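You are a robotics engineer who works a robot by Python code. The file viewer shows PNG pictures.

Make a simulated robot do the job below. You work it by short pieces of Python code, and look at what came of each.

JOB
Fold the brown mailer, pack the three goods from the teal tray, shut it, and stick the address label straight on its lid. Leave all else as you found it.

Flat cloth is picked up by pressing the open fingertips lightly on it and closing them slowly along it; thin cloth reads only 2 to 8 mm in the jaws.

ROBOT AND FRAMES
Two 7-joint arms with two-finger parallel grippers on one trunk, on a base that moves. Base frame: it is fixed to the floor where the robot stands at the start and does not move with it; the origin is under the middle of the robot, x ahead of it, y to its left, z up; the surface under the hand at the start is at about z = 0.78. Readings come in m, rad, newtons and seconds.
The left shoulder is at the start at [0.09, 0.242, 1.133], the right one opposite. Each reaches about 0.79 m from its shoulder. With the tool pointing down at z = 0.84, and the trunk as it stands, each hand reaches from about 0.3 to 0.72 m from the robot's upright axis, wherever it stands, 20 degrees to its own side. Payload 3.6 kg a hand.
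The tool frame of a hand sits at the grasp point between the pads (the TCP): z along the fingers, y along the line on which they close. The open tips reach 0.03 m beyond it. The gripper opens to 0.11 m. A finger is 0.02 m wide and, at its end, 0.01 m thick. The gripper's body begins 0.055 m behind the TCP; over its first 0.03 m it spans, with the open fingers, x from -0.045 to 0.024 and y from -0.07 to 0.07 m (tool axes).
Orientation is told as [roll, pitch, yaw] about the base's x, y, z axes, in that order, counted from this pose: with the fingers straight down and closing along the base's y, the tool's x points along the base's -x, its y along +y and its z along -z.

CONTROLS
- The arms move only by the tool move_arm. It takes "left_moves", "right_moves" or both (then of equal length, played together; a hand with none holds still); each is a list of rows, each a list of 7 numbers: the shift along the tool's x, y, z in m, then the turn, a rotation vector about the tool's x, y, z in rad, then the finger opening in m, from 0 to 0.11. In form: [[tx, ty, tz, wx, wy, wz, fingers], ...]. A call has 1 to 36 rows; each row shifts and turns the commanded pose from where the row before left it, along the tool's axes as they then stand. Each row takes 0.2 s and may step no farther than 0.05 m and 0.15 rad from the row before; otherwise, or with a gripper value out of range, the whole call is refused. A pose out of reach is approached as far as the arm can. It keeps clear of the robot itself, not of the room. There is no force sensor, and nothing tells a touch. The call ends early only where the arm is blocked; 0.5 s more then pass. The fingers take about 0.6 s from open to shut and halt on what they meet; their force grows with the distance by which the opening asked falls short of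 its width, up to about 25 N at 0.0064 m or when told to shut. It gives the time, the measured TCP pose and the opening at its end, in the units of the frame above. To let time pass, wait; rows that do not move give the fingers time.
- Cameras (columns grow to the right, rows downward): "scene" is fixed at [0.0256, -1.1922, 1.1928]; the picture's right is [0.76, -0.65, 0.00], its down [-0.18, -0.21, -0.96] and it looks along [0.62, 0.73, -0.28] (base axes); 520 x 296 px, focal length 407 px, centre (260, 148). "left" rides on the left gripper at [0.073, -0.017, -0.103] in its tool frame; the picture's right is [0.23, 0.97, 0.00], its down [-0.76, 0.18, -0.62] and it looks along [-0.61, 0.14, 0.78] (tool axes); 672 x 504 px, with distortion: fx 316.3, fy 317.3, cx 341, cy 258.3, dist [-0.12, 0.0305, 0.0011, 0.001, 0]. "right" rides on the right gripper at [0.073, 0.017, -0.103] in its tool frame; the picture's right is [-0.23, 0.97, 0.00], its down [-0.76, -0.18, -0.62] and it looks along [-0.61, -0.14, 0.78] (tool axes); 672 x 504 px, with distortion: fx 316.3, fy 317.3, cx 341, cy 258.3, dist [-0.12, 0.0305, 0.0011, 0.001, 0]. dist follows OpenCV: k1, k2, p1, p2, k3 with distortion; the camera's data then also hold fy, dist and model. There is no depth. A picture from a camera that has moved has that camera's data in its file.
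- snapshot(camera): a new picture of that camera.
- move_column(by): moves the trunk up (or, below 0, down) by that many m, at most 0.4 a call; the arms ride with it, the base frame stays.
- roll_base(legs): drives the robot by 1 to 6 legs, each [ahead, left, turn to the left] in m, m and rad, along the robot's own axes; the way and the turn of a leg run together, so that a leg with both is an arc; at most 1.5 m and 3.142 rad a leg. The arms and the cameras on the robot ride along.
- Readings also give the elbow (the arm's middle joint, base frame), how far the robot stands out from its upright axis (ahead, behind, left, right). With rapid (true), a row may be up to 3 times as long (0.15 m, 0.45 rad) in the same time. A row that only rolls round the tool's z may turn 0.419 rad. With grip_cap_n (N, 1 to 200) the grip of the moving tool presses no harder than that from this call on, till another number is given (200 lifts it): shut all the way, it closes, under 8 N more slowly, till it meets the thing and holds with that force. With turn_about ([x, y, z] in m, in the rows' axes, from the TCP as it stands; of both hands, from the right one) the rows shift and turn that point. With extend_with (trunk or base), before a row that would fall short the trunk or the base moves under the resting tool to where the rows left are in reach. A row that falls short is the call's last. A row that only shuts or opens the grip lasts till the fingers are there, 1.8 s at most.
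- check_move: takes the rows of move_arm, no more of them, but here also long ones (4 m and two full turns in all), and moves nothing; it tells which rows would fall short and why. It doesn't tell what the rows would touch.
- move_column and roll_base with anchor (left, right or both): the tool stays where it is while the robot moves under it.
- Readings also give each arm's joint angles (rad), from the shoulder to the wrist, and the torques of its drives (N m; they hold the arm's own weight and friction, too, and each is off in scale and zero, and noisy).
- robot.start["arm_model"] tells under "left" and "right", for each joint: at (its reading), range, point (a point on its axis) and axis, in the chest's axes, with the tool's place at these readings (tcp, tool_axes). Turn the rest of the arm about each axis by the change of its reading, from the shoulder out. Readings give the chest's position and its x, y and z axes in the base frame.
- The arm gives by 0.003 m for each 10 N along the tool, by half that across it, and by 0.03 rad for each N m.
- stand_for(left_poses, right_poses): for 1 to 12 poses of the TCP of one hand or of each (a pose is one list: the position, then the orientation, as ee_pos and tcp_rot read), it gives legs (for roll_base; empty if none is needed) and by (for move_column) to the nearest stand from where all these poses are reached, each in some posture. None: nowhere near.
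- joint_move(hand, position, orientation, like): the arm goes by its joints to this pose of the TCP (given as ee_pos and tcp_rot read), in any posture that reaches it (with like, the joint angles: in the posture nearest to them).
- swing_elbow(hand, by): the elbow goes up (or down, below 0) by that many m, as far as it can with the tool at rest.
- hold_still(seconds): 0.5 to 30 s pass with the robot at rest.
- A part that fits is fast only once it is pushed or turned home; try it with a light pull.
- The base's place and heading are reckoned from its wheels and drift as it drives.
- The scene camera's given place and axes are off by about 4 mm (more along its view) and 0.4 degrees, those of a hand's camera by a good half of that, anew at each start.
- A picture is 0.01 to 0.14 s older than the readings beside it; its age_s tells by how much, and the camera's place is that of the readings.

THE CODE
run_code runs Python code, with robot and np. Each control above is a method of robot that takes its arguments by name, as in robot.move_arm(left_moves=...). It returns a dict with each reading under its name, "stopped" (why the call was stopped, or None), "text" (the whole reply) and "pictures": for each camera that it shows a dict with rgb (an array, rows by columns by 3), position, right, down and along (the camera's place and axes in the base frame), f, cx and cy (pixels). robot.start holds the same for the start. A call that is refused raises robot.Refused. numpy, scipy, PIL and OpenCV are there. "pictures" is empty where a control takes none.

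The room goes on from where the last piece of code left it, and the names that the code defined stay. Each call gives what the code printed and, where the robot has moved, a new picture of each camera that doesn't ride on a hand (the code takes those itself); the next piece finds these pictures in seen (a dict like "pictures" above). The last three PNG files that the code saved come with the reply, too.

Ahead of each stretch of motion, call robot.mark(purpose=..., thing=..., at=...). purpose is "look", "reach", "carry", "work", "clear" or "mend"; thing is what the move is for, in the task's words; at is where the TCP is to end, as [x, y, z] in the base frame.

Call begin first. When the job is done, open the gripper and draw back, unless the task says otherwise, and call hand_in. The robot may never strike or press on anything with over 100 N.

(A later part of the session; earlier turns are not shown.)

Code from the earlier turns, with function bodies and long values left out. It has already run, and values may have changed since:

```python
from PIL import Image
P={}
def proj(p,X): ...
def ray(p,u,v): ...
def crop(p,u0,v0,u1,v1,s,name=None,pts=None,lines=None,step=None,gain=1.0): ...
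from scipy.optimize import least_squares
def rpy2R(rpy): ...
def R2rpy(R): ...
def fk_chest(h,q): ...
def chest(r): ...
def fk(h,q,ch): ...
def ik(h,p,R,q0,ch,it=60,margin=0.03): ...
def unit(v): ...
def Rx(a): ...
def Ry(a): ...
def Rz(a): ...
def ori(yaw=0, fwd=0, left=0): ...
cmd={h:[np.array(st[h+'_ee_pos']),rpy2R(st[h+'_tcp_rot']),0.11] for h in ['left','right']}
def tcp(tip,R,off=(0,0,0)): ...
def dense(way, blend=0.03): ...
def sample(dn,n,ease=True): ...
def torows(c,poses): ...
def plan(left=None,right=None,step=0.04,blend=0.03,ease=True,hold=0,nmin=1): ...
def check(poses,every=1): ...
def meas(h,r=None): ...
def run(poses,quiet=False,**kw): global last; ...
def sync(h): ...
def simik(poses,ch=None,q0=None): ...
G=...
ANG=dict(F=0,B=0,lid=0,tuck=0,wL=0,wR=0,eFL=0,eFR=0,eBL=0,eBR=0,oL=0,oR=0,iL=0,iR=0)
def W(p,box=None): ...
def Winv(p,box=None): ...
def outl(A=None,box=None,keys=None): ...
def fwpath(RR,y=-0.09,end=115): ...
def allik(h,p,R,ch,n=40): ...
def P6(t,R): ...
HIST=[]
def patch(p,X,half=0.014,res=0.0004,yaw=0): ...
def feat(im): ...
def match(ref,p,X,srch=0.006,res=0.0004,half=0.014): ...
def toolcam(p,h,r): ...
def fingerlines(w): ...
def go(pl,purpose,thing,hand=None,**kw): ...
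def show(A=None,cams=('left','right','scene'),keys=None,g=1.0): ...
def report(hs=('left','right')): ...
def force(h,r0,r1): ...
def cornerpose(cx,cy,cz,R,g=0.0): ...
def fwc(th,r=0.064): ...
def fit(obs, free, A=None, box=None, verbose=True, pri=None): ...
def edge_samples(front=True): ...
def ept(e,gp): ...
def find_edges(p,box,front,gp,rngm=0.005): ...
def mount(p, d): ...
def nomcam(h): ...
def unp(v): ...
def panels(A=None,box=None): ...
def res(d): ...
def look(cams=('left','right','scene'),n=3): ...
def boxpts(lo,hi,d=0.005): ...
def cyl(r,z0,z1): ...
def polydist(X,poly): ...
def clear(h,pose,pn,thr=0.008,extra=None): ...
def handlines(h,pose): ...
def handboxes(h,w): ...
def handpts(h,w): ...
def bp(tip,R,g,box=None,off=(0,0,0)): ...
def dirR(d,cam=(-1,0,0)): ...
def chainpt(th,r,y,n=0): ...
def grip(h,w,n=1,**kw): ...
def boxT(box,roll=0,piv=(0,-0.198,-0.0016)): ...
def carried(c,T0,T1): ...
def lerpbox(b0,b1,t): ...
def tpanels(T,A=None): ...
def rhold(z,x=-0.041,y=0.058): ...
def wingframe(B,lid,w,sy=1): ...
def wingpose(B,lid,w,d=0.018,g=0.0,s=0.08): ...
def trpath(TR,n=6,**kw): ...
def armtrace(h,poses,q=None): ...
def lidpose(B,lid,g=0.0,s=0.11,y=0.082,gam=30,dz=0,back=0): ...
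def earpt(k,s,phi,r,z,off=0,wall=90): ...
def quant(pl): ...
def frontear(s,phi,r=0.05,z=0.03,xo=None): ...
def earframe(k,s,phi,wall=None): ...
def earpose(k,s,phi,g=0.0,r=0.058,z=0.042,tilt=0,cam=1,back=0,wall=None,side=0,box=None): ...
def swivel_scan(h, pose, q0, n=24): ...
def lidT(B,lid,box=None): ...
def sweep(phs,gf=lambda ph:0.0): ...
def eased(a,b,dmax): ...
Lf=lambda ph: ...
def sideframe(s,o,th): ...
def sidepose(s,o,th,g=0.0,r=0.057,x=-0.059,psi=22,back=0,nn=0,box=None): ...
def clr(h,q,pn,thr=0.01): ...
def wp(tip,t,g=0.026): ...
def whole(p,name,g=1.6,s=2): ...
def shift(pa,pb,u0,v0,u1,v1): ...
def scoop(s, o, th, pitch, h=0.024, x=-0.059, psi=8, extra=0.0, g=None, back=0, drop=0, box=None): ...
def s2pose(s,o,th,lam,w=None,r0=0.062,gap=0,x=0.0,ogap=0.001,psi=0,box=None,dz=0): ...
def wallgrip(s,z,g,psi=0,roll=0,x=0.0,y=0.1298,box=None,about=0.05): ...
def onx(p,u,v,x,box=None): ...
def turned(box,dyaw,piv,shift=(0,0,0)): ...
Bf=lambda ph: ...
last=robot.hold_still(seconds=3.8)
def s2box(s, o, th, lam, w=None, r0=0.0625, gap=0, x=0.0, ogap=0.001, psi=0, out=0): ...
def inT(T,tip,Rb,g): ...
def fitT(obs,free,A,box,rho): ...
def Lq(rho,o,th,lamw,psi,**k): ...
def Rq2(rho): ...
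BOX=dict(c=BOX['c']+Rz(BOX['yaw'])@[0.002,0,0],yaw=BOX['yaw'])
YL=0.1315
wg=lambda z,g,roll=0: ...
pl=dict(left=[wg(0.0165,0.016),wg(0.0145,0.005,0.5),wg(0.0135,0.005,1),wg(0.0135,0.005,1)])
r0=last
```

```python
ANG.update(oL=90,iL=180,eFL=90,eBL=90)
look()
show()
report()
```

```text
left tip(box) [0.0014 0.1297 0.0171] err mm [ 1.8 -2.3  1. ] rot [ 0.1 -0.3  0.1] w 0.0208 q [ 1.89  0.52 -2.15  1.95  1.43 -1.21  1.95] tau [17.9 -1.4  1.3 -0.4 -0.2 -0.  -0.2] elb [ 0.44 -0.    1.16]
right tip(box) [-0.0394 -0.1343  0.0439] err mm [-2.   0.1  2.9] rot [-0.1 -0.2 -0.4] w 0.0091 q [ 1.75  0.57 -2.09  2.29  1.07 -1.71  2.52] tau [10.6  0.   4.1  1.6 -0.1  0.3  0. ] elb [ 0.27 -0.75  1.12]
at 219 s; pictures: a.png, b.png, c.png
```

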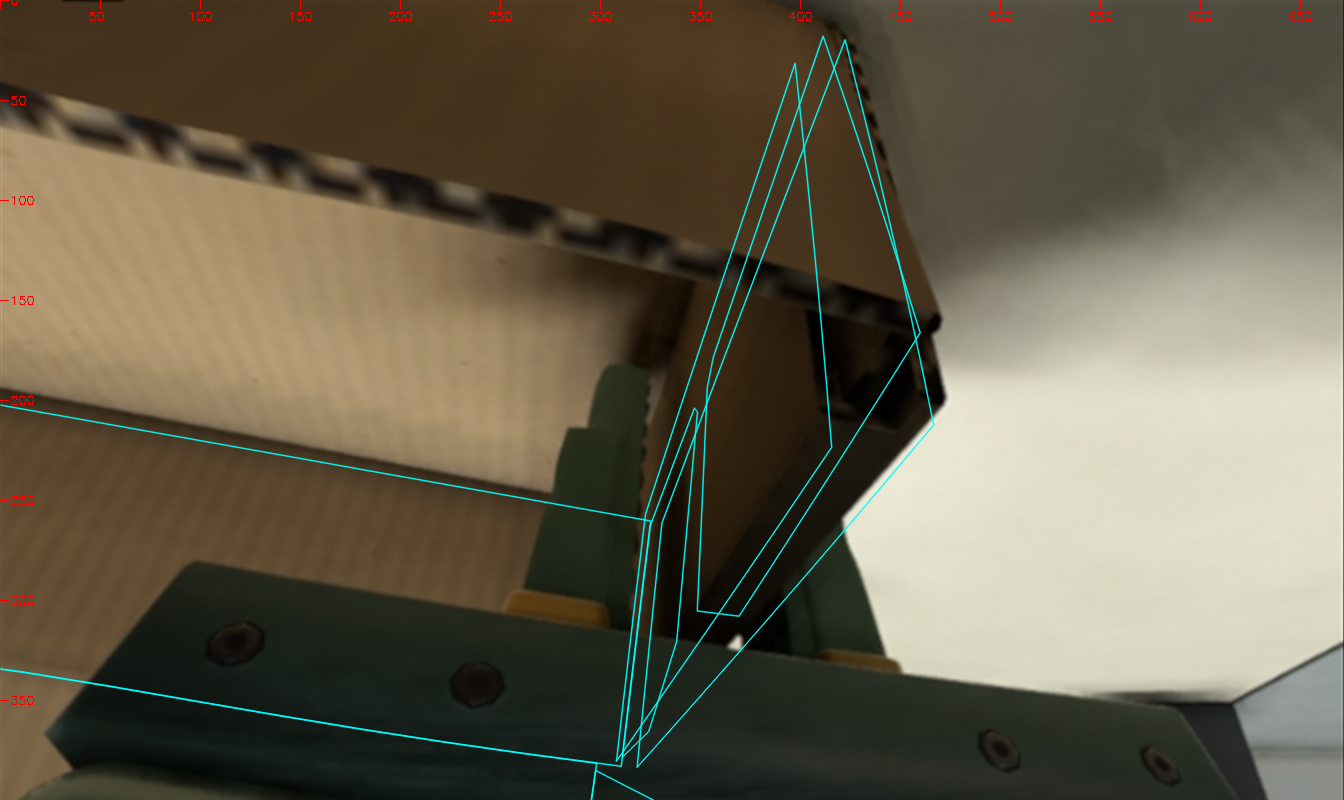

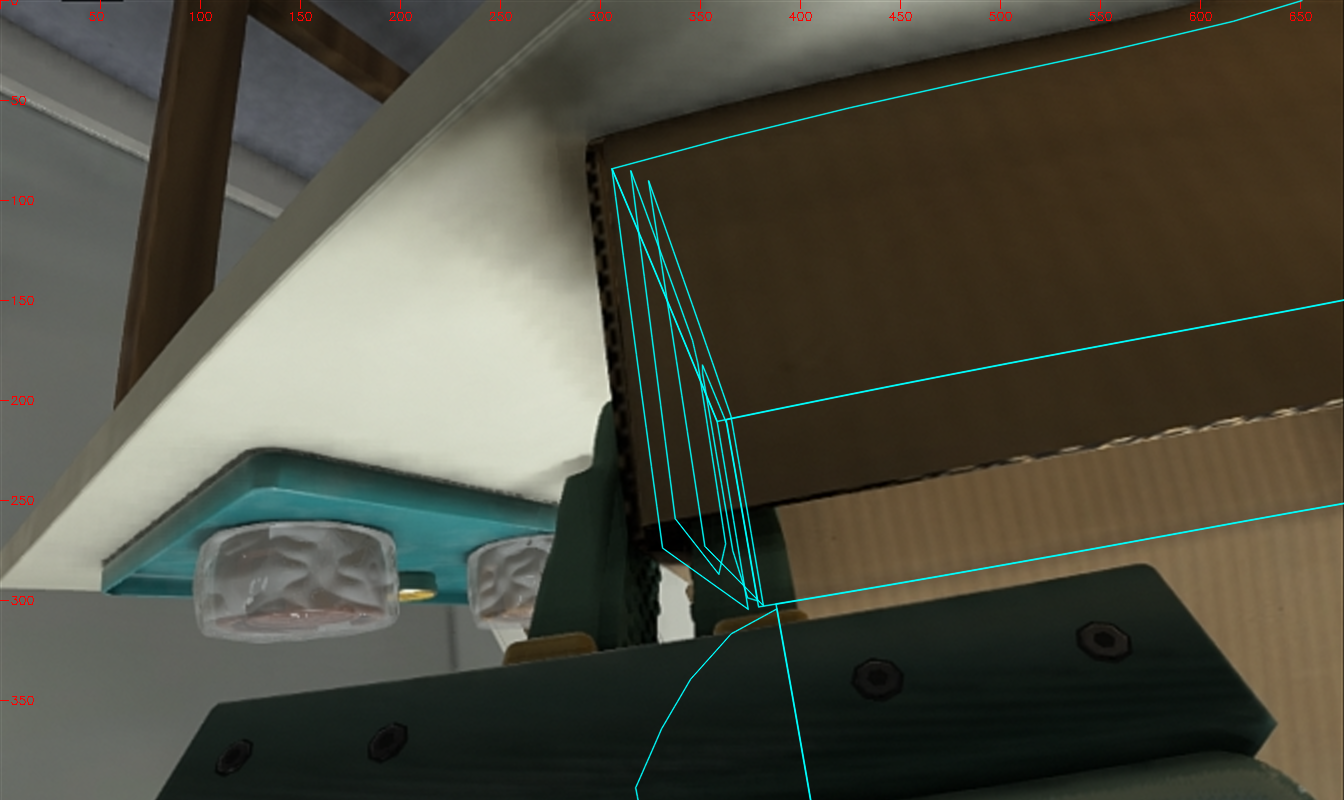

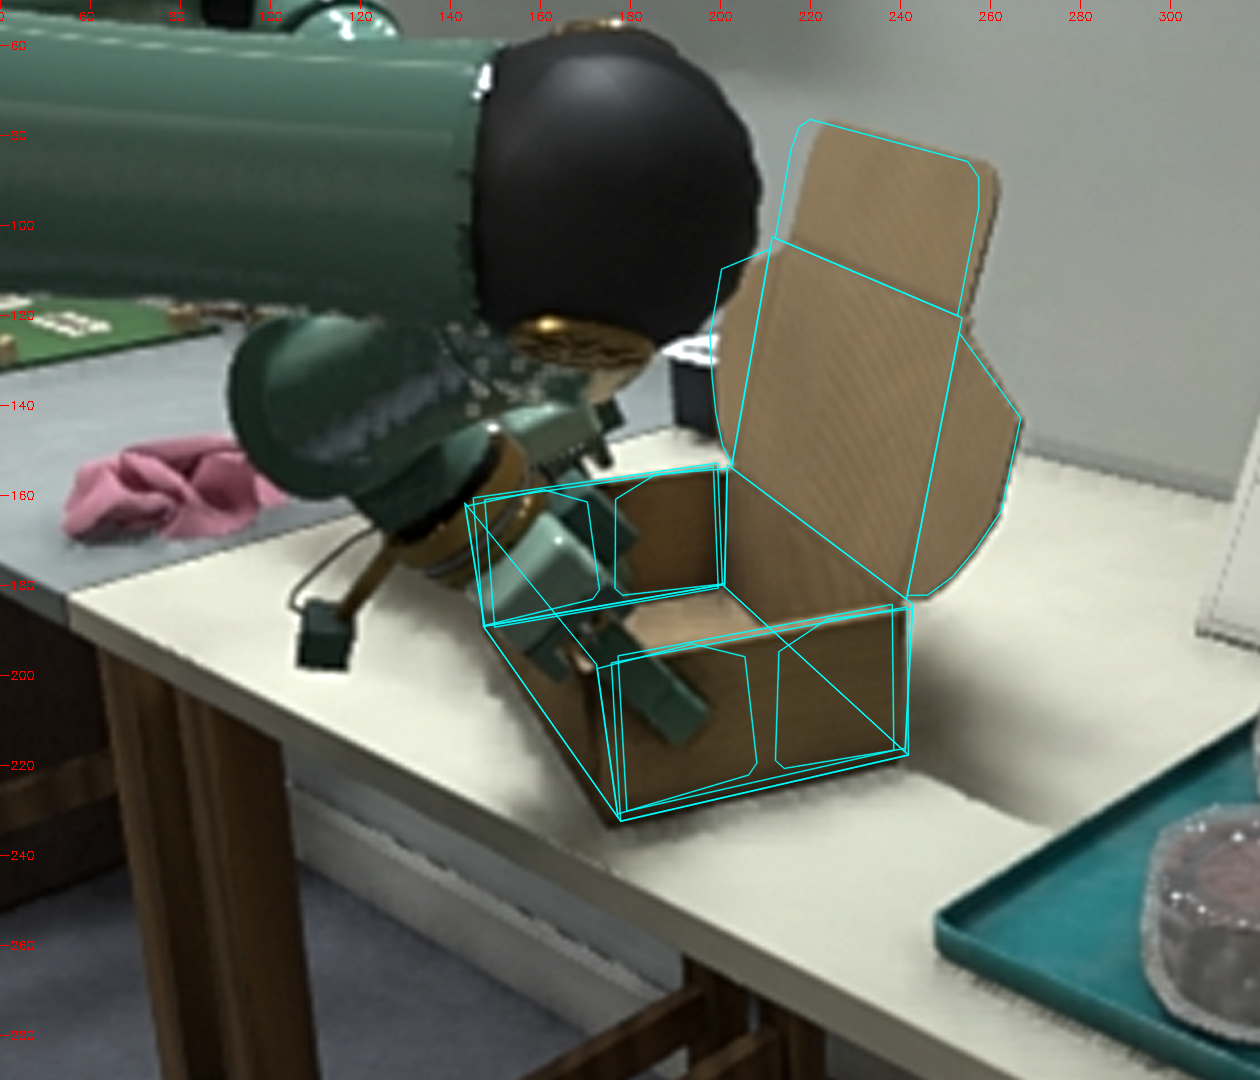

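```python
print(len(HIST))
def vis(p,X):
    X=np.asarray(X);d=(X-p['position'])@p['along']
    q=proj(p,X)[0];return d>0.02 and 0<q[0]<p['rgb'].shape[1] and 0<q[1]<p['rgb'].shape[0],q.round(0),round(float(d),3)
for i in range(len(HIST)-22,len(HIST)):
    for c in ('left','right'):
        if c in HIST[i]:
            p=HIST[i][c]
            print(i,c,Winv(p['position']).round(3),[vis(p,W([x,-0.128,0.0])) for x in (-0.035,0.035)])
print(last['text'][:1500])
```

```text
73
51 left [-0.02   0.287  0.2  ] [(np.True_, array([299.,  34.]), 0.366), (np.True_, array([350.,  59.]), 0.387)]
51 right [-0.119 -0.07   0.161] [(np.True_, array([248., 203.]), 0.18), (np.True_, array([272., 290.]), 0.224)]
52 left [-0.02   0.289  0.202] [(np.True_, array([297.,  35.]), 0.369), (np.True_, array([348.,  60.]), 0.39)]
52 right [-0.119 -0.07   0.15 ] [(np.True_, array([245., 212.]), 0.172), (np.True_, array([271., 301.]), 0.215)]
53 left [-0.021  0.288  0.201] [(np.True_, array([299.,  32.]), 0.365), (np.True_, array([350.,  58.]), 0.387)]
53 right [-0.121 -0.069  0.152] [(np.True_, array([248., 214.]), 0.175), (np.True_, array([273., 301.]), 0.219)]
54 left [-0.02   0.289  0.2  ] [(np.True_, array([298.,  35.]), 0.368), (np.True_, array([349.,  60.]), 0.389)]
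54 right [-0.16  -0.075  0.107] [(np.True_, array([241., 223.]), 0.164), (np.True_, array([272., 285.]), 0.223)]
55 left [-0.02   0.289  0.2  ] [(np.True_, array([298.,  36.]), 0.368), (np.True_, array([349.,  61.]), 0.39)]
55 right [-0.159 -0.075  0.106] [(np.True_, array([240., 227.]), 0.162), (np.True_, array([272., 289.]), 0.221)]
56 left [-0.02   0.289  0.2  ] [(np.True_, array([298.,  36.]), 0.368), (np.True_, array([349.,  61.]), 0.39)]
56 right [-0.159 -0.076  0.107] [(np.True_, array([239., 230.]), 0.163), (np.True_, array([270., 293.]), 0.221)]
57 left [-0.018  0.288  0.201] [(np.True_, array([296.,  34.]), 0.367), (np.True_, array([346.,  60.]), 0.389)]
57 right [-0.159 -0.074  0.116] [(np.True_, array([238., 211.]), 0.167), (np.True_, array([270., 275.]), 0.226)]
58 left [-0.196  0.293  0.226] [(np.True_, array([299., 393.]), 0.459), (np.True_, array([342., 398.]), 0.484)]
58 right [-0.179 -0.076  0.103] [(np.True_, array([224., 152.]), 0.164), (np.True_, array([258., 205.]), 0.232)]
59 left [-0.03   0.25   0.181] [(np.True_, array([624., 345.]), 0.292), (np.False_, array([693., 301.]), 0.264)]
60 left [-0.05   0.089  0.177] [(np.False_, array([ 32095., -41094.]), 0.049), (np.False_, array([ 2027571., -4364240.]), 0.021)]
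61 left [0.058 0.402 0.144] [(np.True_, array([239., 246.]), 0.529), (np.True_, array([279., 256.]), 0.539)]
62 left [-0.104  0.234  0.123] [(np.False_, array([-343.,   14.]), 0.165), (np.False_, array([-50., 147.]), 0.229)]
63 left [0.01  0.013 0.117] [(np.False_, array([ 4.34878009e+15, -8.90459127e+16]), -0.105), (np.False_, array([-4.11335369e+16, -1.06478725e+17]), -0.085)]
63 right [-0.178 -0.05   0.1  ] [(np.True_, array([230., 164.]), 0.173), (np.True_, array([277., 208.]), 0.24)]
64 left [-0.105  0.177  0.124] [(np.False_, array([-12952.,  -6108.]), 0.074), (np.False_, array([-557.,  -86.]), 0.139)]
64 right [-0.178 -0.052  0.101] [(np.True_, array([233., 164.]), 0.173), (np.True_, array([279., 209.]), 0.24)]
65 left [-0.111  0.396  0.131] [(np.False_, array([ 188., -107.]), 0.313), (np.False_, array([198., -27.]), 0.371)]
65 right [-0.177 -0.143  0.101] [(np.True_, array([332., 136.]), 0.163), (np.True_, array([353., 191.]), 0.23)]
66 left [-0.099  0.317  0.158] [(np.False_, array([237., -49.]), 0.313), (np.True_, array([236.,  21.]), 0.367)]
66 right [-0.179 -0.113  0.101] [(np.True_, array([339., 139.]), 0.165), (np.True_, array([359., 192.]), 0.232)]
67 left [-0.071  0.169  0.179] [(np.True_, array([187.,  33.]), 0.254), (np.True_, array([188., 112.]), 0.296)]
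68 left [-0.109  0.108  0.12 ] [(np.False_, array([-877., -333.]), 0.097), (np.False_, array([-106.,  120.]), 0.156)]
69 left [-0.11   0.111  0.103] [(np.False_, array([-1922.,  -546.]), 0.085), (np.False_, array([-190.,  156.]), 0.143)]
70 left [-0.108  0.11   0.114] [(np.False_, array([-1719.,  -606.]), 0.087), (np.False_, array([-176.,  128.]), 0.145)]
71 left [-0.108  0.11   0.114] [(np.False_, array([-1719.,  -606.]), 0.087), (np.False_, array([-176.,  128.]), 0.145)]
71 right [-0.178 -0.114  0.101] [(np.True_, array([342., 134.]), 0.163), (np.True_, array([360., 189.]), 0.23)]
72 left [-0.108  0.11   0.114] [(np.False_, array([-1719.,  -606.]), 0.087), (np.False_, array([-176.,  128.]), 0.145)]
72 right [-0.178 -0.114  0.101] [(np.True_, array([342., 134.]), 0.163), (np.True_, array([360., 189.]), 0.23)]
time_s: 218.7
left_ee_pos: [0.5139, -0.2615, 0.8294]
left_tcp_rot: [0.002, -0.336, -0.221]
left_gripper_width: 0.0208
left_joint angles: [1.894, 0.518, -2.15, 1.948, 1.426, -1.213, 1.948]
left_joint torques: [17.86, -1.38, 1.33, -0.38, -0.24, -0.04, -0.17]
left_elbow: [0.4421, -0.0018, 1.155]
right_ee_pos: [0.4075, -0.5077, 0.8515]
right_tcp_rot: [-0.001, -0.667, -0.243]
right_gripper_width: 0.0091
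right_joint angles: [1.752, 0.572, -2.087, 2.293, 1.068, -1.71, 2.522]
right_joint torques: [10.59, 0.04, 4.07, 1.55, -0.14, 0.26, 0.01]
right_elbow: [0.2675, -0.7466, 1.1169]
left joints allow a turn about the tool's z of: [5.061, -1.047]
trunk travel left (down, up): [-0.251, 0.513]
robot x, y, heading: [-0.0058, -0.2787, -0.212]
stands out: [0.524, 0.295, 0.448, 0.462]
chest position: [0.063, -0.2996, 1.1386]
chest axes: [[0.958, -0.2105, -0.1946], [0.2146, 0.9767, 0.0001], [0.19, -0.0418, 0.9809]]
at 219 s; pictures: none, as the robot has not moved
```

```python
ims=[]
for i,c in ((63,'right'),(64,'right'),(58,'right')):
    p=HIST[i][c]
    ims.append(crop(p,170,90,370,290,3,gain=2.2))
Image.fromarray(np.hstack(ims)).save('a.png')
ims=[]
for i,c in ((66,'left'),(67,'left')):
    p=HIST[i][c]
    ims.append(crop(p,130,0,330,200,4,gain=2.2))
Image.fromarray(np.hstack(ims)).save('b.png')
ims=[]
for i,c in ((59,'left'),(58,'left')):
    p=HIST[i][c]
    ims.append(crop(p,0,0,672,504,1.2,gain=1.8))
Image.fromarray(np.hstack(ims)).save('c.png')
```

```text
at 219 s; pictures: a.png, b.png, c.png
```

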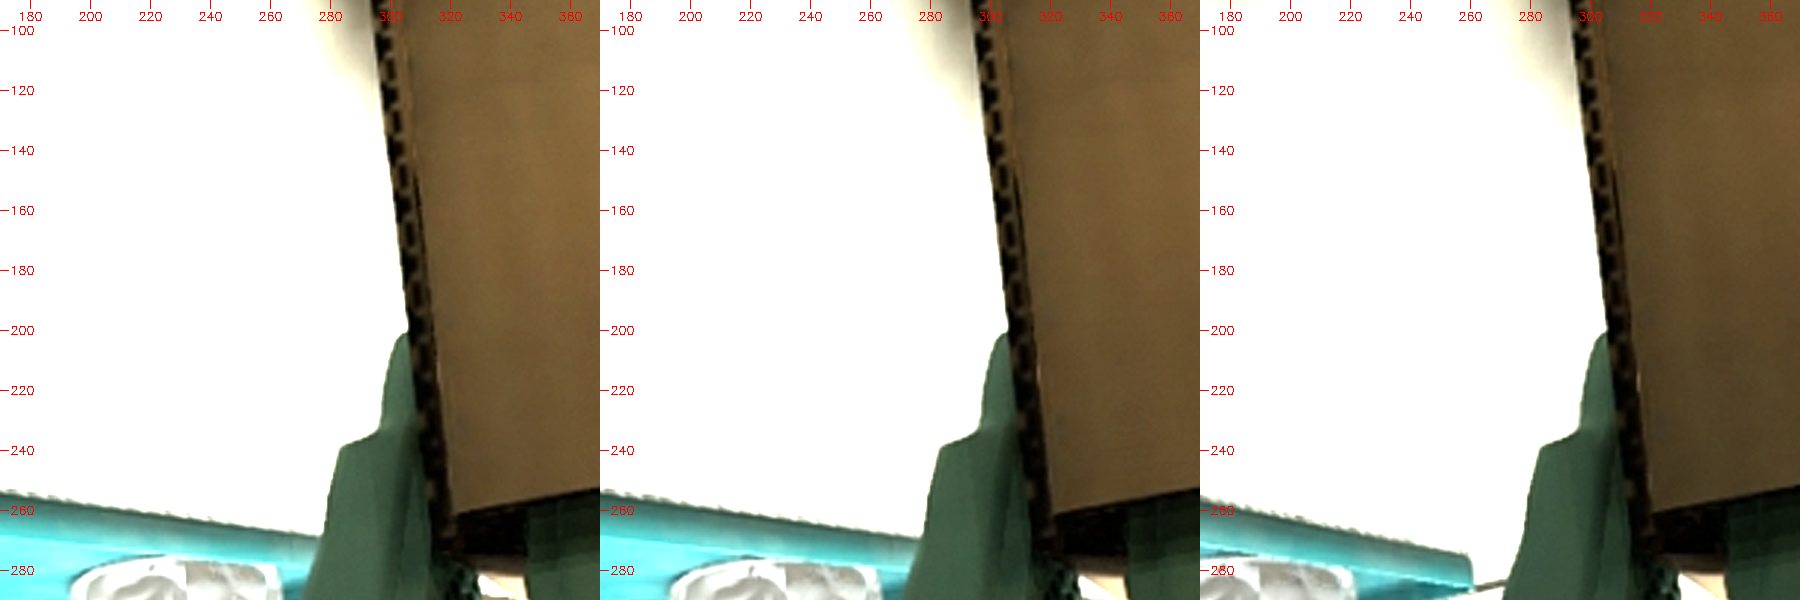

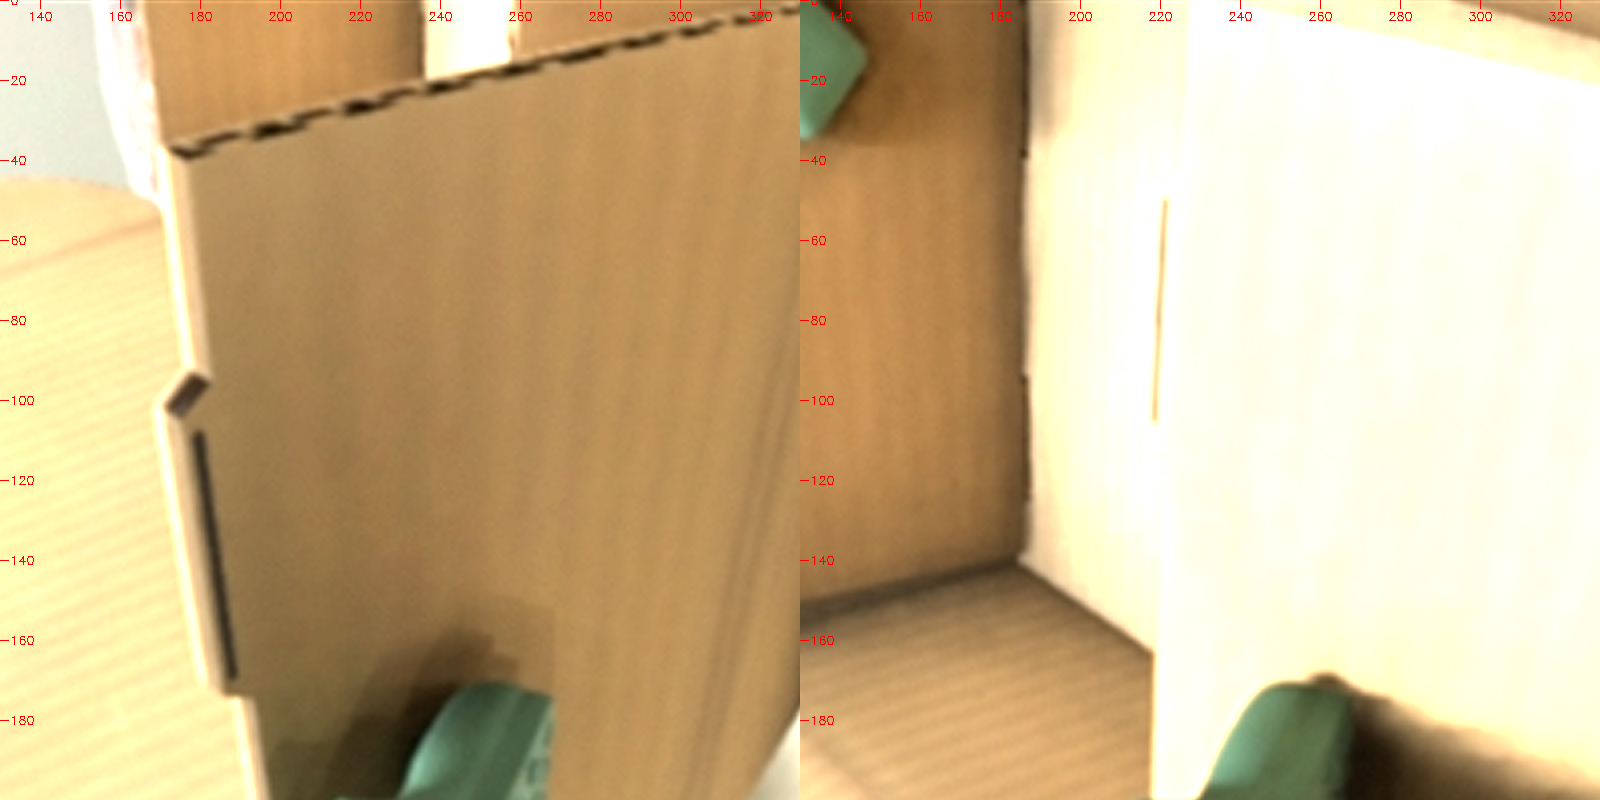

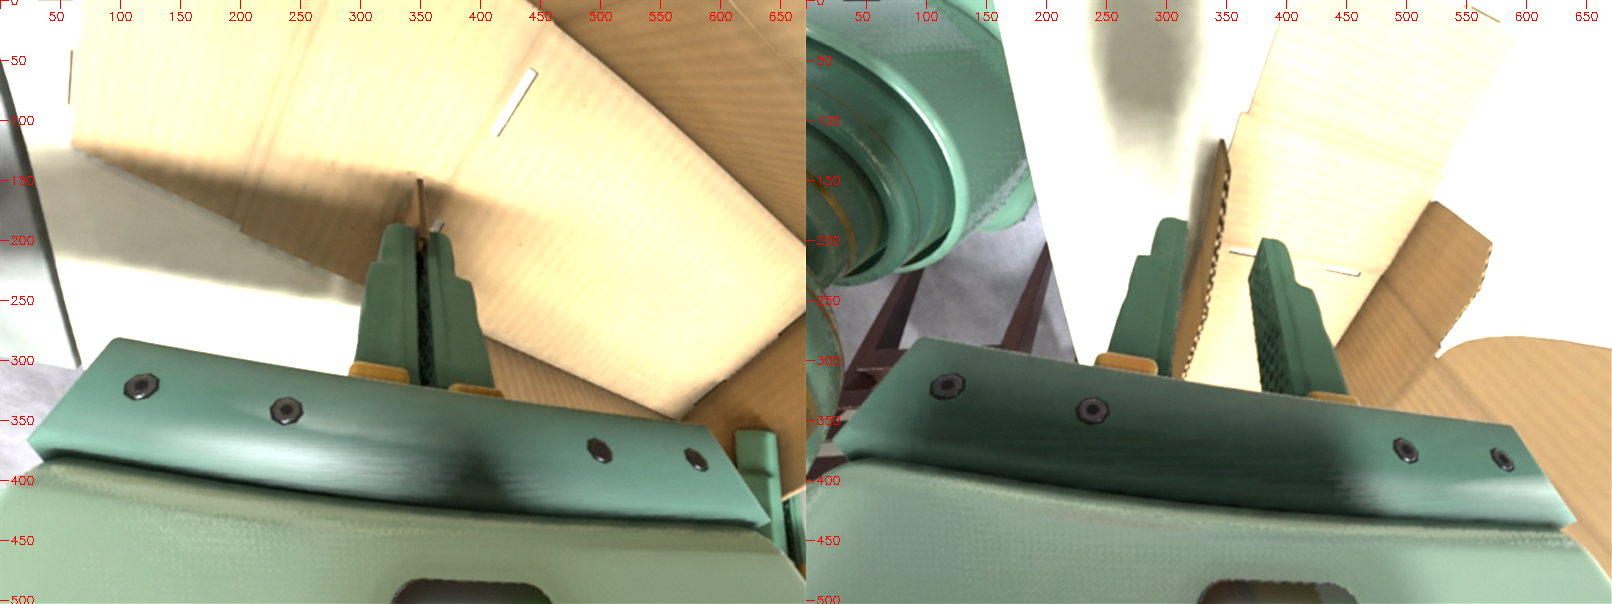

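```python
a=crop(HIST[67]['left'],150,0,230,150,6,gain=1.0)
b=crop(HIST[72]['left'],290,125,370,275,6,gain=2.0)
c=crop(HIST[57]['left'],270,0,370,90,6,gain=1.2)
Image.fromarray(np.hstack([a,b])).save('a.png')
ims=[crop(HIST[i]['right'],200,170,320,330,4,gain=2.0) for i in (54,55,56,57)]
Image.fromarray(np.hstack(ims)).save('b.png')
ims=[crop(HIST[i]['right'],200,170,320,330,4,gain=2.0) for i in (50,51,52,53)]
Image.fromarray(np.hstack(ims)).save('c.png')
```

```text
at 219 s; pictures: a.png, b.png, c.png
```

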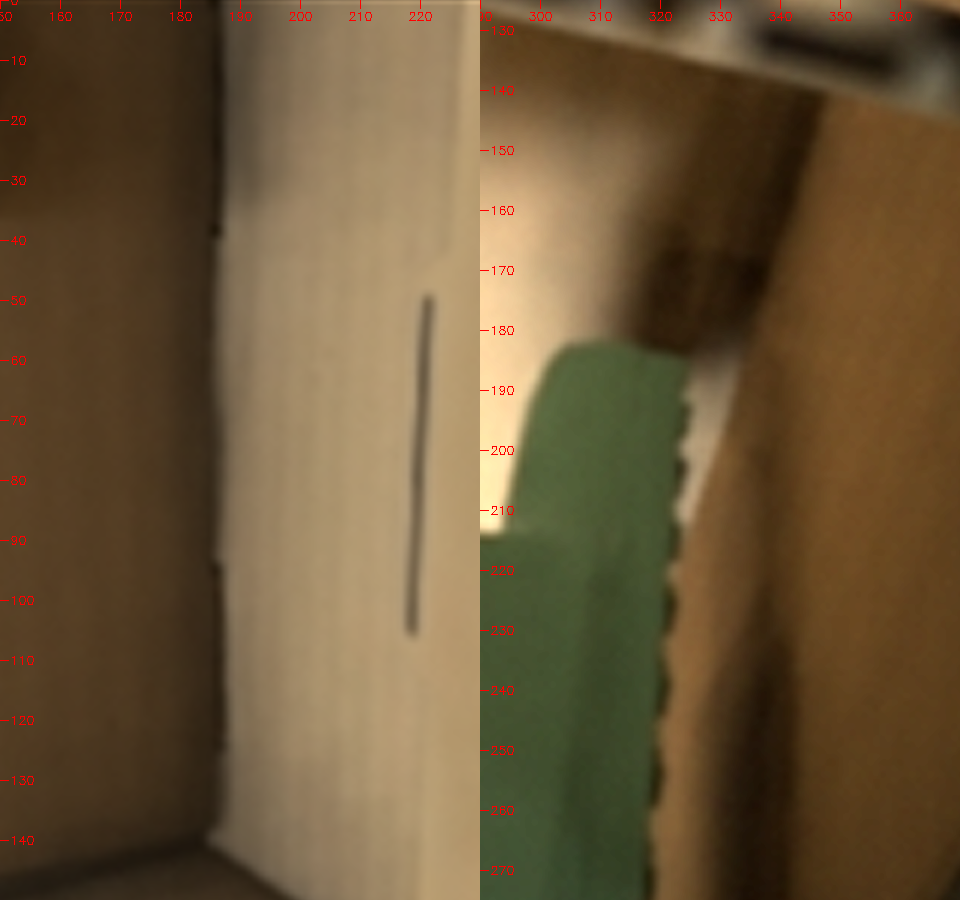

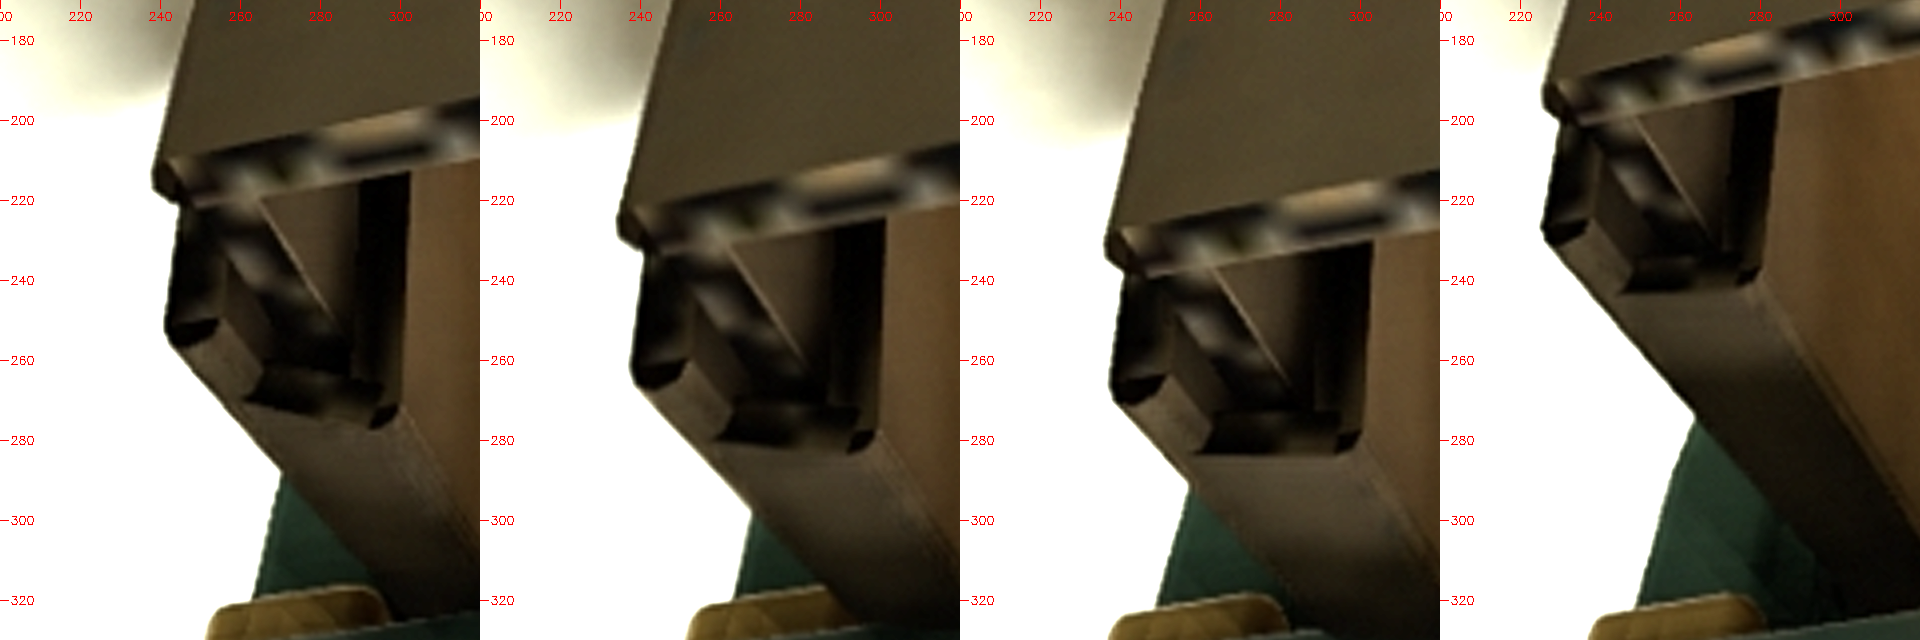

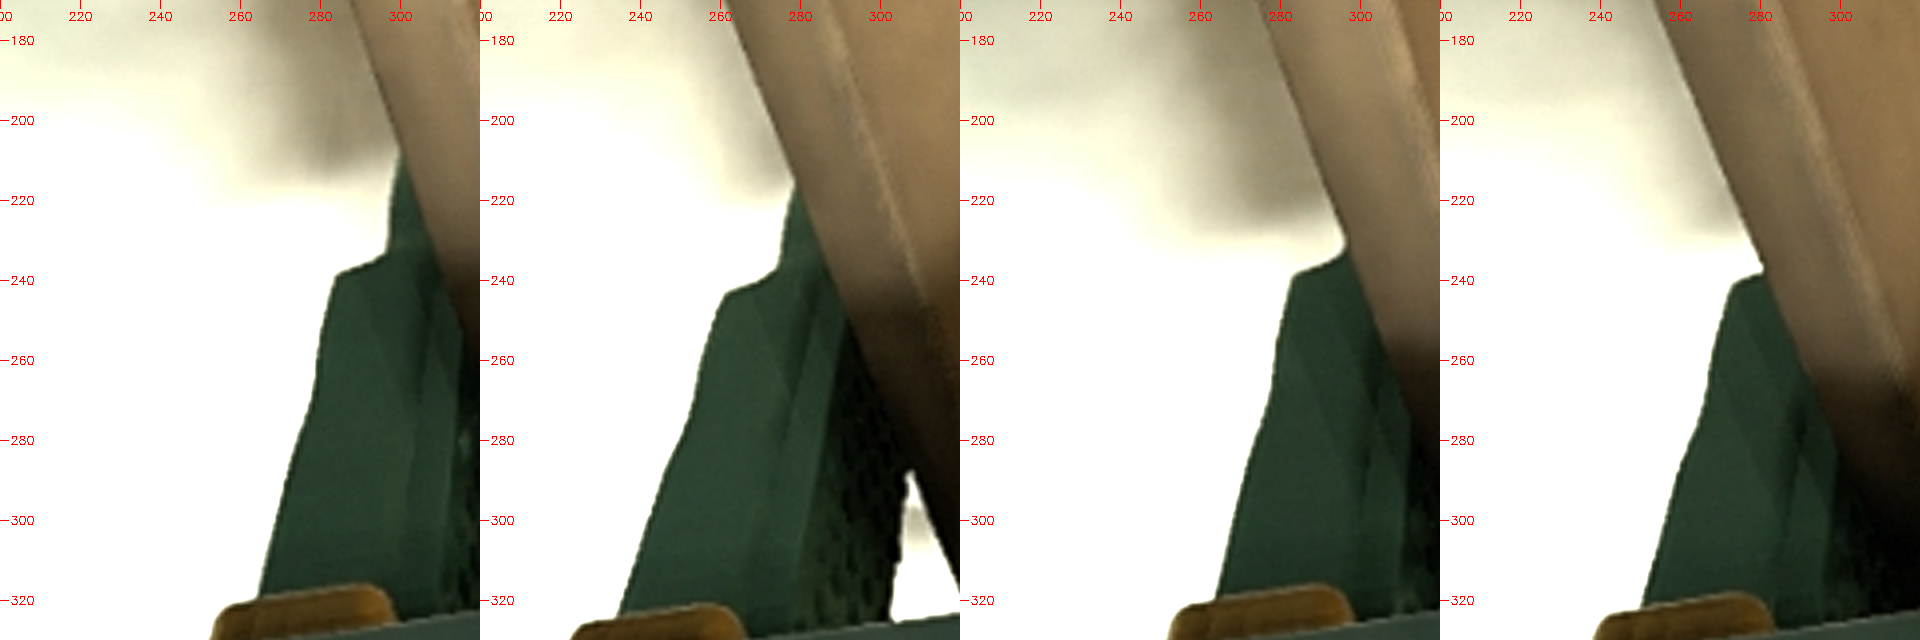

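```python
crop(P['scene'],240,150,520,296,6,'a.png',gain=1.1)
crop(P['right'],30,210,300,340,6,'b.png',gain=1.0)
cands=[]
for i,H in enumerate(HIST):
    for c,p in H.items():
        if c=='scene': continue
        v=[vis(p,X) for X in ([0.52,-0.78,0.82],[0.68,-0.72,0.82],[0.65,-0.83,0.8])]
        if all(x[0] for x in v): print(i,c,p['position'].round(2),[tuple(x[1]) for x in v])
```

```text
, np.float64(136.0)), (np.float64(408.0), np.float64(158.0)), (np.float64(385.0), np.float64(153.0))]
28 left [ 0.54 -0.1   0.98] [(np.float64(326.0), np.float64(136.0)), (np.float64(405.0), np.float64(157.0)), (np.float64(382.0), np.float64(152.0))]
29 left [ 0.54 -0.1   0.98] [(np.float64(326.0), np.float64(136.0)), (np.float64(405.0), np.float64(157.0)), (np.float64(382.0), np.float64(152.0))]
30 left [ 0.54 -0.1   0.98] [(np.float64(326.0), np.float64(136.0)), (np.float64(405.0), np.float64(157.0)), (np.float64(382.0), np.float64(152.0))]
31 left [ 0.54 -0.1   0.98] [(np.float64(326.0), np.float64(136.0)), (np.float64(405.0), np.float64(157.0)), (np.float64(382.0), np.float64(152.0))]
32 left [ 0.56 -0.11  0.98] [(np.float64(337.0), np.float64(139.0)), (np.float64(412.0), np.float64(171.0)), (np.float64(391.0), np.float64(163.0))]
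33 left [ 0.56 -0.11  0.98] [(np.float64(337.0), np.float64(139.0)), (np.float64(412.0), np.float64(171.0)), (np.float64(391.0), np.float64(163.0))]
34 left [ 0.56 -0.11  0.98] [(np.float64(337.0), np.float64(138.0)), (np.float64(412.0), np.float64(170.0)), (np.float64(391.0), np.float64(163.0))]
35 left [ 0.56 -0.11  0.98] [(np.float64(339.0), np.float64(139.0)), (np.float64(414.0), np.float64(171.0)), (np.float64(392.0), np.float64(163.0))]
36 left [ 0.56 -0.11  0.98] [(np.float64(339.0), np.float64(139.0)), (np.float64(414.0), np.float64(171.0)), (np.float64(393.0), np.float64(163.0))]
37 left [ 0.56 -0.11  0.98] [(np.float64(339.0), np.float64(139.0)), (np.float64(414.0), np.float64(171.0)), (np.float64(393.0), np.float64(163.0))]
38 left [ 0.57 -0.11  0.98] [(np.float64(344.0), np.float64(144.0)), (np.float64(415.0), np.float64(182.0)), (np.float64(395.0), np.float64(173.0))]
39 left [ 0.59 -0.11  0.97] [(np.float64(346.0), np.float64(147.0)), (np.float64(408.0), np.float64(198.0)), (np.float64(391.0), np.float64(186.0))]
39 right [ 0.46 -0.28  0.89] [(np.float64(312.0), np.float64(307.0)), (np.float64(421.0), np.float64(297.0)), (np.float64(379.0), np.float64(297.0))]
40 left [ 0.54 -0.11  0.98] [(np.float64(342.0), np.float64(138.0)), (np.float64(421.0), np.float64(161.0)), (np.float64(397.0), np.float64(156.0))]
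40 right [ 0.32 -0.44  0.9 ] [(np.float64(28.0), np.float64(306.0)), (np.float64(188.0), np.float64(321.0)), (np.float64(108.0), np.float64(314.0))]
41 left [ 0.54 -0.1   0.98] [(np.float64(342.0), np.float64(138.0)), (np.float64(421.0), np.float64(161.0)), (np.float64(398.0), np.float64(156.0))]
41 right [ 0.28 -0.48  0.96] [(np.float64(84.0), np.float64(311.0)), (np.float64(218.0), np.float64(317.0)), (np.float64(140.0), np.float64(324.0))]
42 left [ 0.54 -0.1   0.98] [(np.float64(342.0), np.float64(138.0)), (np.float64(421.0), np.float64(161.0)), (np.float64(397.0), np.float64(156.0))]
44 left [ 0.54 -0.11  0.98] [(np.float64(343.0), np.float64(138.0)), (np.float64(421.0), np.float64(162.0)), (np.float64(398.0), np.float64(156.0))]
45 left [ 0.54 -0.1   0.98] [(np.float64(343.0), np.float64(138.0)), (np.float64(421.0), np.float64(161.0)), (np.float64(398.0), np.float64(156.0))]
45 right [ 0.29 -0.38  1.04] [(np.float64(169.0), np.float64(259.0)), (np.float64(253.0), np.float64(322.0)), (np.float64(202.0), np.float64(299.0))]
46 left [ 0.54 -0.1   0.98] [(np.float64(341.0), np.float64(139.0)), (np.float64(420.0), np.float64(162.0)), (np.float64(396.0), np.float64(157.0))]
47 left [ 0.54 -0.1   0.98] [(np.float64(341.0), np.float64(139.0)), (np.float64(420.0), np.float64(162.0)), (np.float64(396.0), np.float64(157.0))]
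48 left [ 0.54 -0.1   0.98] [(np.float64(343.0), np.float64(141.0)), (np.float64(422.0), np.float64(163.0)), (np.float64(398.0), np.float64(158.0))]
49 left [ 0.54 -0.1   0.99] [(np.float64(343.0), np.float64(141.0)), (np.float64(422.0), np.float64(163.0)), (np.float64(399.0), np.float64(158.0))]
49 right [ 0.36 -0.44  0.95] [(np.float64(1.0), np.float64(418.0)), (np.float64(175.0), np.float64(470.0)), (np.float64(88.0), np.float64(455.0))]
50 left [ 0.54 -0.1   0.99] [(np.float64(343.0), np.float64(140.0)), (np.float64(422.0), np.float64(163.0)), (np.float64(398.0), np.float64(158.0))]
50 right [ 0.36 -0.43  0.95] [(np.float64(28.0), np.float64(391.0)), (np.float64(185.0), np.float64(453.0)), (np.float64(105.0), np.float64(432.0))]
51 left [ 0.54 -0.11  0.98] [(np.float64(343.0), np.float64(138.0)), (np.float64(422.0), np.float64(161.0)), (np.float64(398.0), np.float64(156.0))]
51 right [ 0.36 -0.43  0.94] [(np.float64(20.0), np.float64(391.0)), (np.float64(179.0), np.float64(453.0)), (np.float64(98.0), np.float64(432.0))]
52 left [ 0.54 -0.1   0.99] [(np.float64(342.0), np.float64(139.0)), (np.float64(420.0), np.float64(162.0)), (np.float64(397.0), np.float64(157.0))]
52 right [ 0.36 -0.43  0.93] [(np.float64(12.0), np.float64(404.0)), (np.float64(178.0), np.float64(465.0)), (np.float64(96.0), np.float64(443.0))]
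53 left [ 0.54 -0.1   0.98] [(np.float64(343.0), np.float64(137.0)), (np.float64(422.0), np.float64(160.0)), (np.float64(398.0), np.float64(155.0))]
53 right [ 0.36 -0.43  0.94] [(np.float64(19.0), np.float64(401.0)), (np.float64(181.0), np.float64(462.0)), (np.float64(100.0), np.float64(439.0))]
54 left [ 0.54 -0.1   0.98] [(np.float64(343.0), np.float64(139.0)), (np.float64(422.0), np.float64(161.0)), (np.float64(398.0), np.float64(156.0))]
54 right [ 0.32 -0.43  0.89] [(np.float64(41.0), np.float64(375.0)), (np.float64(197.0), np.float64(397.0)), (np.float64(119.0), np.float64(384.0))]
55 left [ 0.54 -0.1   0.98] [(np.float64(343.0), np.float64(139.0)), (np.float64(422.0), np.float64(162.0)), (np.float64(398.0), np.float64(157.0))]
55 right [ 0.32 -0.43  0.89] [(np.float64(41.0), np.float64(381.0)), (np.float64(198.0), np.float64(402.0)), (np.float64(120.0), np.float64(389.0))]
56 left [ 0.54 -0.1   0.98] [(np.float64(343.0), np.float64(140.0)), (np.float64(422.0), np.float64(162.0)), (np.float64(398.0), np.float64(157.0))]
56 right [ 0.32 -0.43  0.89] [(np.float64(35.0), np.float64(384.0)), (np.float64(194.0), np.float64(407.0)), (np.float64(115.0), np.float64(393.0))]
57 left [ 0.54 -0.1   0.98] [(np.float64(341.0), np.float64(139.0)), (np.float64(419.0), np.float64(161.0)), (np.float64(396.0), np.float64(156.0))]
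57 right [ 0.32 -0.43  0.9 ] [(np.float64(41.0), np.float64(370.0)), (np.float64(196.0), np.float64(393.0)), (np.float64(119.0), np.float64(381.0))]
58 left [ 0.37 -0.06  1.01] [(np.float64(327.0), np.float64(471.0)), (np.float64(408.0), np.float64(456.0)), (np.float64(377.0), np.float64(464.0))]
58 right [ 0.3  -0.42  0.89] [(np.float64(50.0), np.float64(306.0)), (np.float64(197.0), np.float64(308.0)), (np.float64(122.0), np.float64(304.0))]
61 left [ 0.64 -0.01  0.93] [(np.float64(304.0), np.float64(304.0)), (np.float64(371.0), np.float64(313.0)), (np.float64(357.0), np.float64(309.0))]
63 right [ 0.31 -0.4   0.88] [(np.float64(110.0), np.float64(308.0)), (np.float64(241.0), np.float64(305.0)), (np.float64(175.0), np.float64(303.0))]
64 right [ 0.31 -0.4   0.88] [(np.float64(111.0), np.float64(309.0)), (np.float64(242.0), np.float64(306.0)), (np.float64(175.0), np.float64(304.0))]
65 right [ 0.29 -0.49  0.89] [(np.float64(169.0), np.float64(368.0)), (np.float64(292.0), np.float64(329.0)), (np.float64(219.0), np.float64(350.0))]
66 left [ 0.47 -0.06  0.94] [(np.float64(170.0), np.float64(21.0)), (np.float64(191.0), np.float64(119.0)), (np.float64(186.0), np.float64(89.0))]
66 right [ 0.29 -0.46  0.88] [(np.float64(156.0), np.float64(302.0)), (np.float64(282.0), np.float64(300.0)), (np.float64(211.0), np.float64(298.0))]
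67 left [ 0.46 -0.21  0.96] [(np.float64(73.0), np.float64(118.0)), (np.float64(120.0), np.float64(231.0)), (np.float64(101.0), np.float64(193.0))]
71 right [ 0.29 -0.46  0.89] [(np.float64(156.0), np.float64(299.0)), (np.float64(282.0), np.float64(298.0)), (np.float64(211.0), np.float64(296.0))]
72 right [ 0.29 -0.46  0.89] [(np.float64(156.0), np.float64(299.0)), (np.float64(282.0), np.float64(298.0)), (np.float64(211.0), np.float64(296.0))]
at 219 s; pictures: a.png, b.png
```

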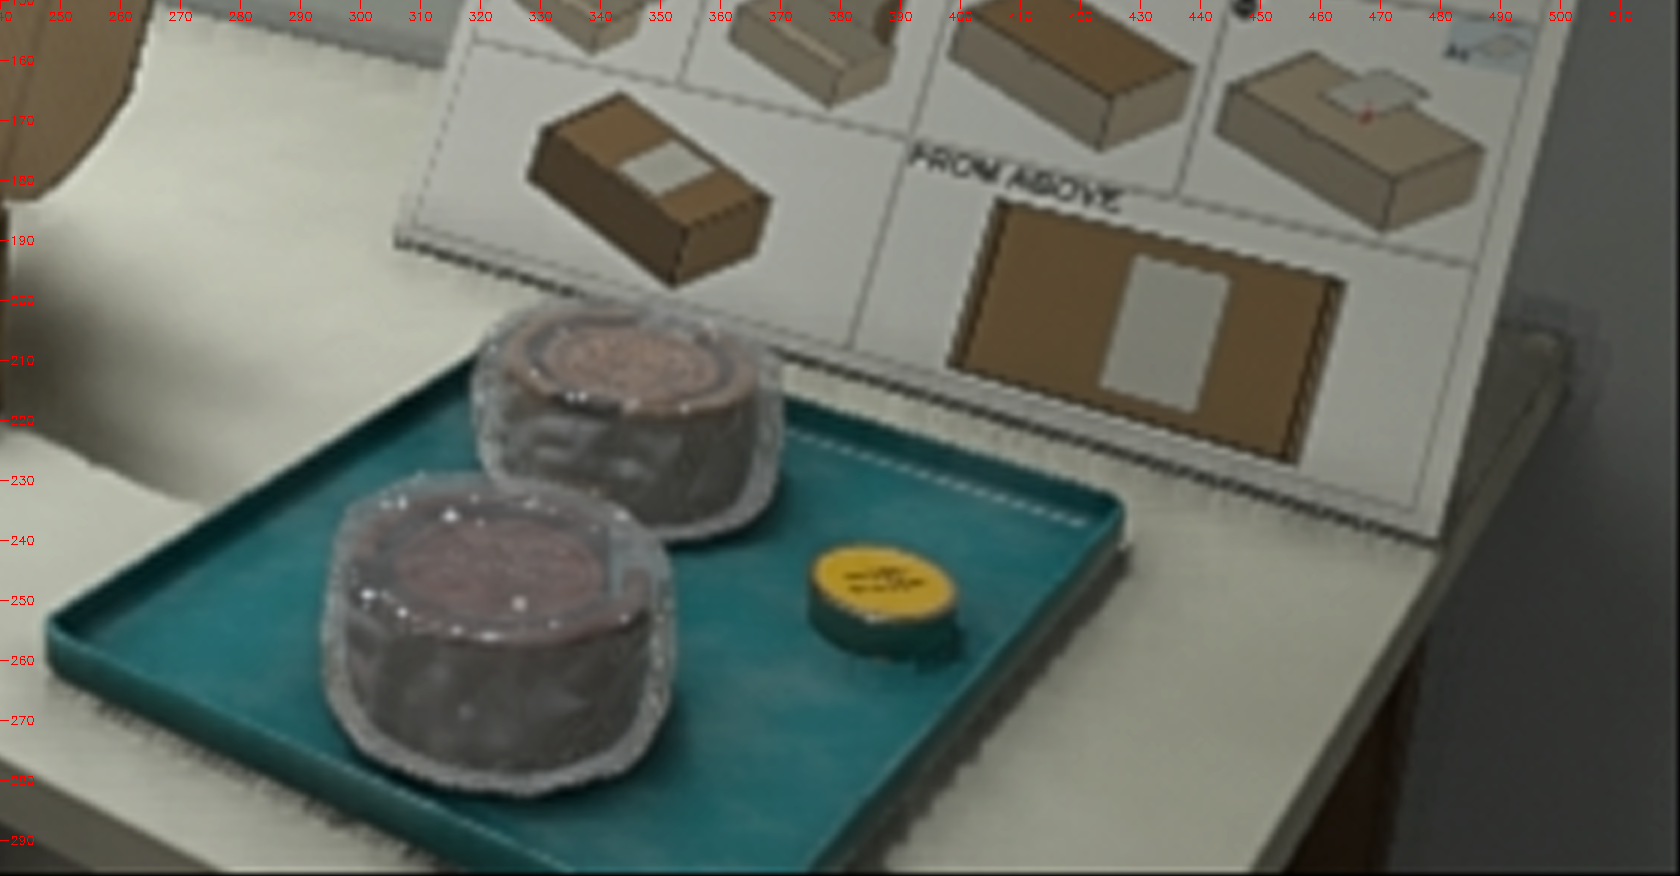

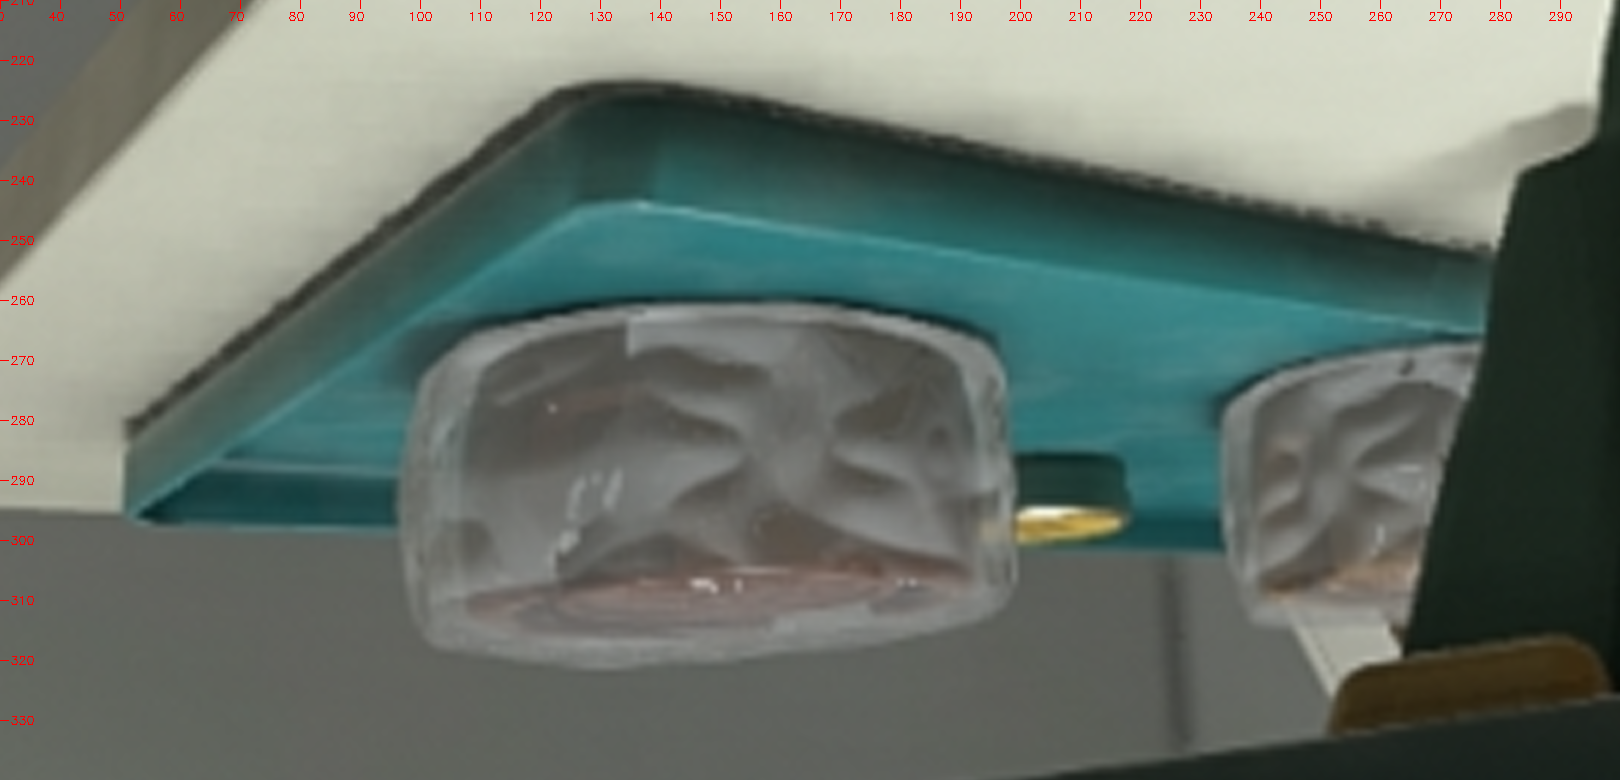

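```python
def cylfit(obs,x0):
    # obs: (pic,u,v) on the side silhouette of an upright cylinder
    def res(v):
        r=[]
        for p,u,w in obs:
            d=ray(p,u,w);d=np.asarray(d).ravel()[:2];d=d/np.linalg.norm(d);e=v[:2]-p['position'][:2]
            r.append(abs(d[0]*e[1]-d[1]*e[0])-v[2])
        return r
    o=least_squares(res,x0);return o.x.round(4),(1000*np.array(res(o.x))).round(1)
S=P['scene'];Rr=P['right']
print(cylfit([(S,293.5,257),(S,353,250),(Rr,96.3,295),(Rr,199.6,290)],[0.52,-0.78,0.05]))
print(cylfit([(S,318.5,215),(S,371,215),(Rr,233.5,290)],[0.68,-0.72,0.05]))
print(cylfit([(S,374.7,250),(S,399.5,252),(Rr,218,292)],[0.65,-0.83,0.02]))
crop(HIST[45]['right'],100,200,320,370,5,'a.png')
crop(HIST[41]['right'],10,240,280,380,5,'b.png')
crop(HIST[58]['right'],0,250,280,360,5,'c.png')
```

```text
(array([ 0.5212, -0.7911,  0.0526]), array([-0.9, -0.6,  0.8,  0.7]))
(array([ 0.667 , -0.7255,  0.0543]), array([-0., -0., -0.]))
(array([ 0.6475, -0.8435,  0.0224]), array([-0., -0., -0.]))
at 219 s; pictures: a.png, b.png, c.png
```

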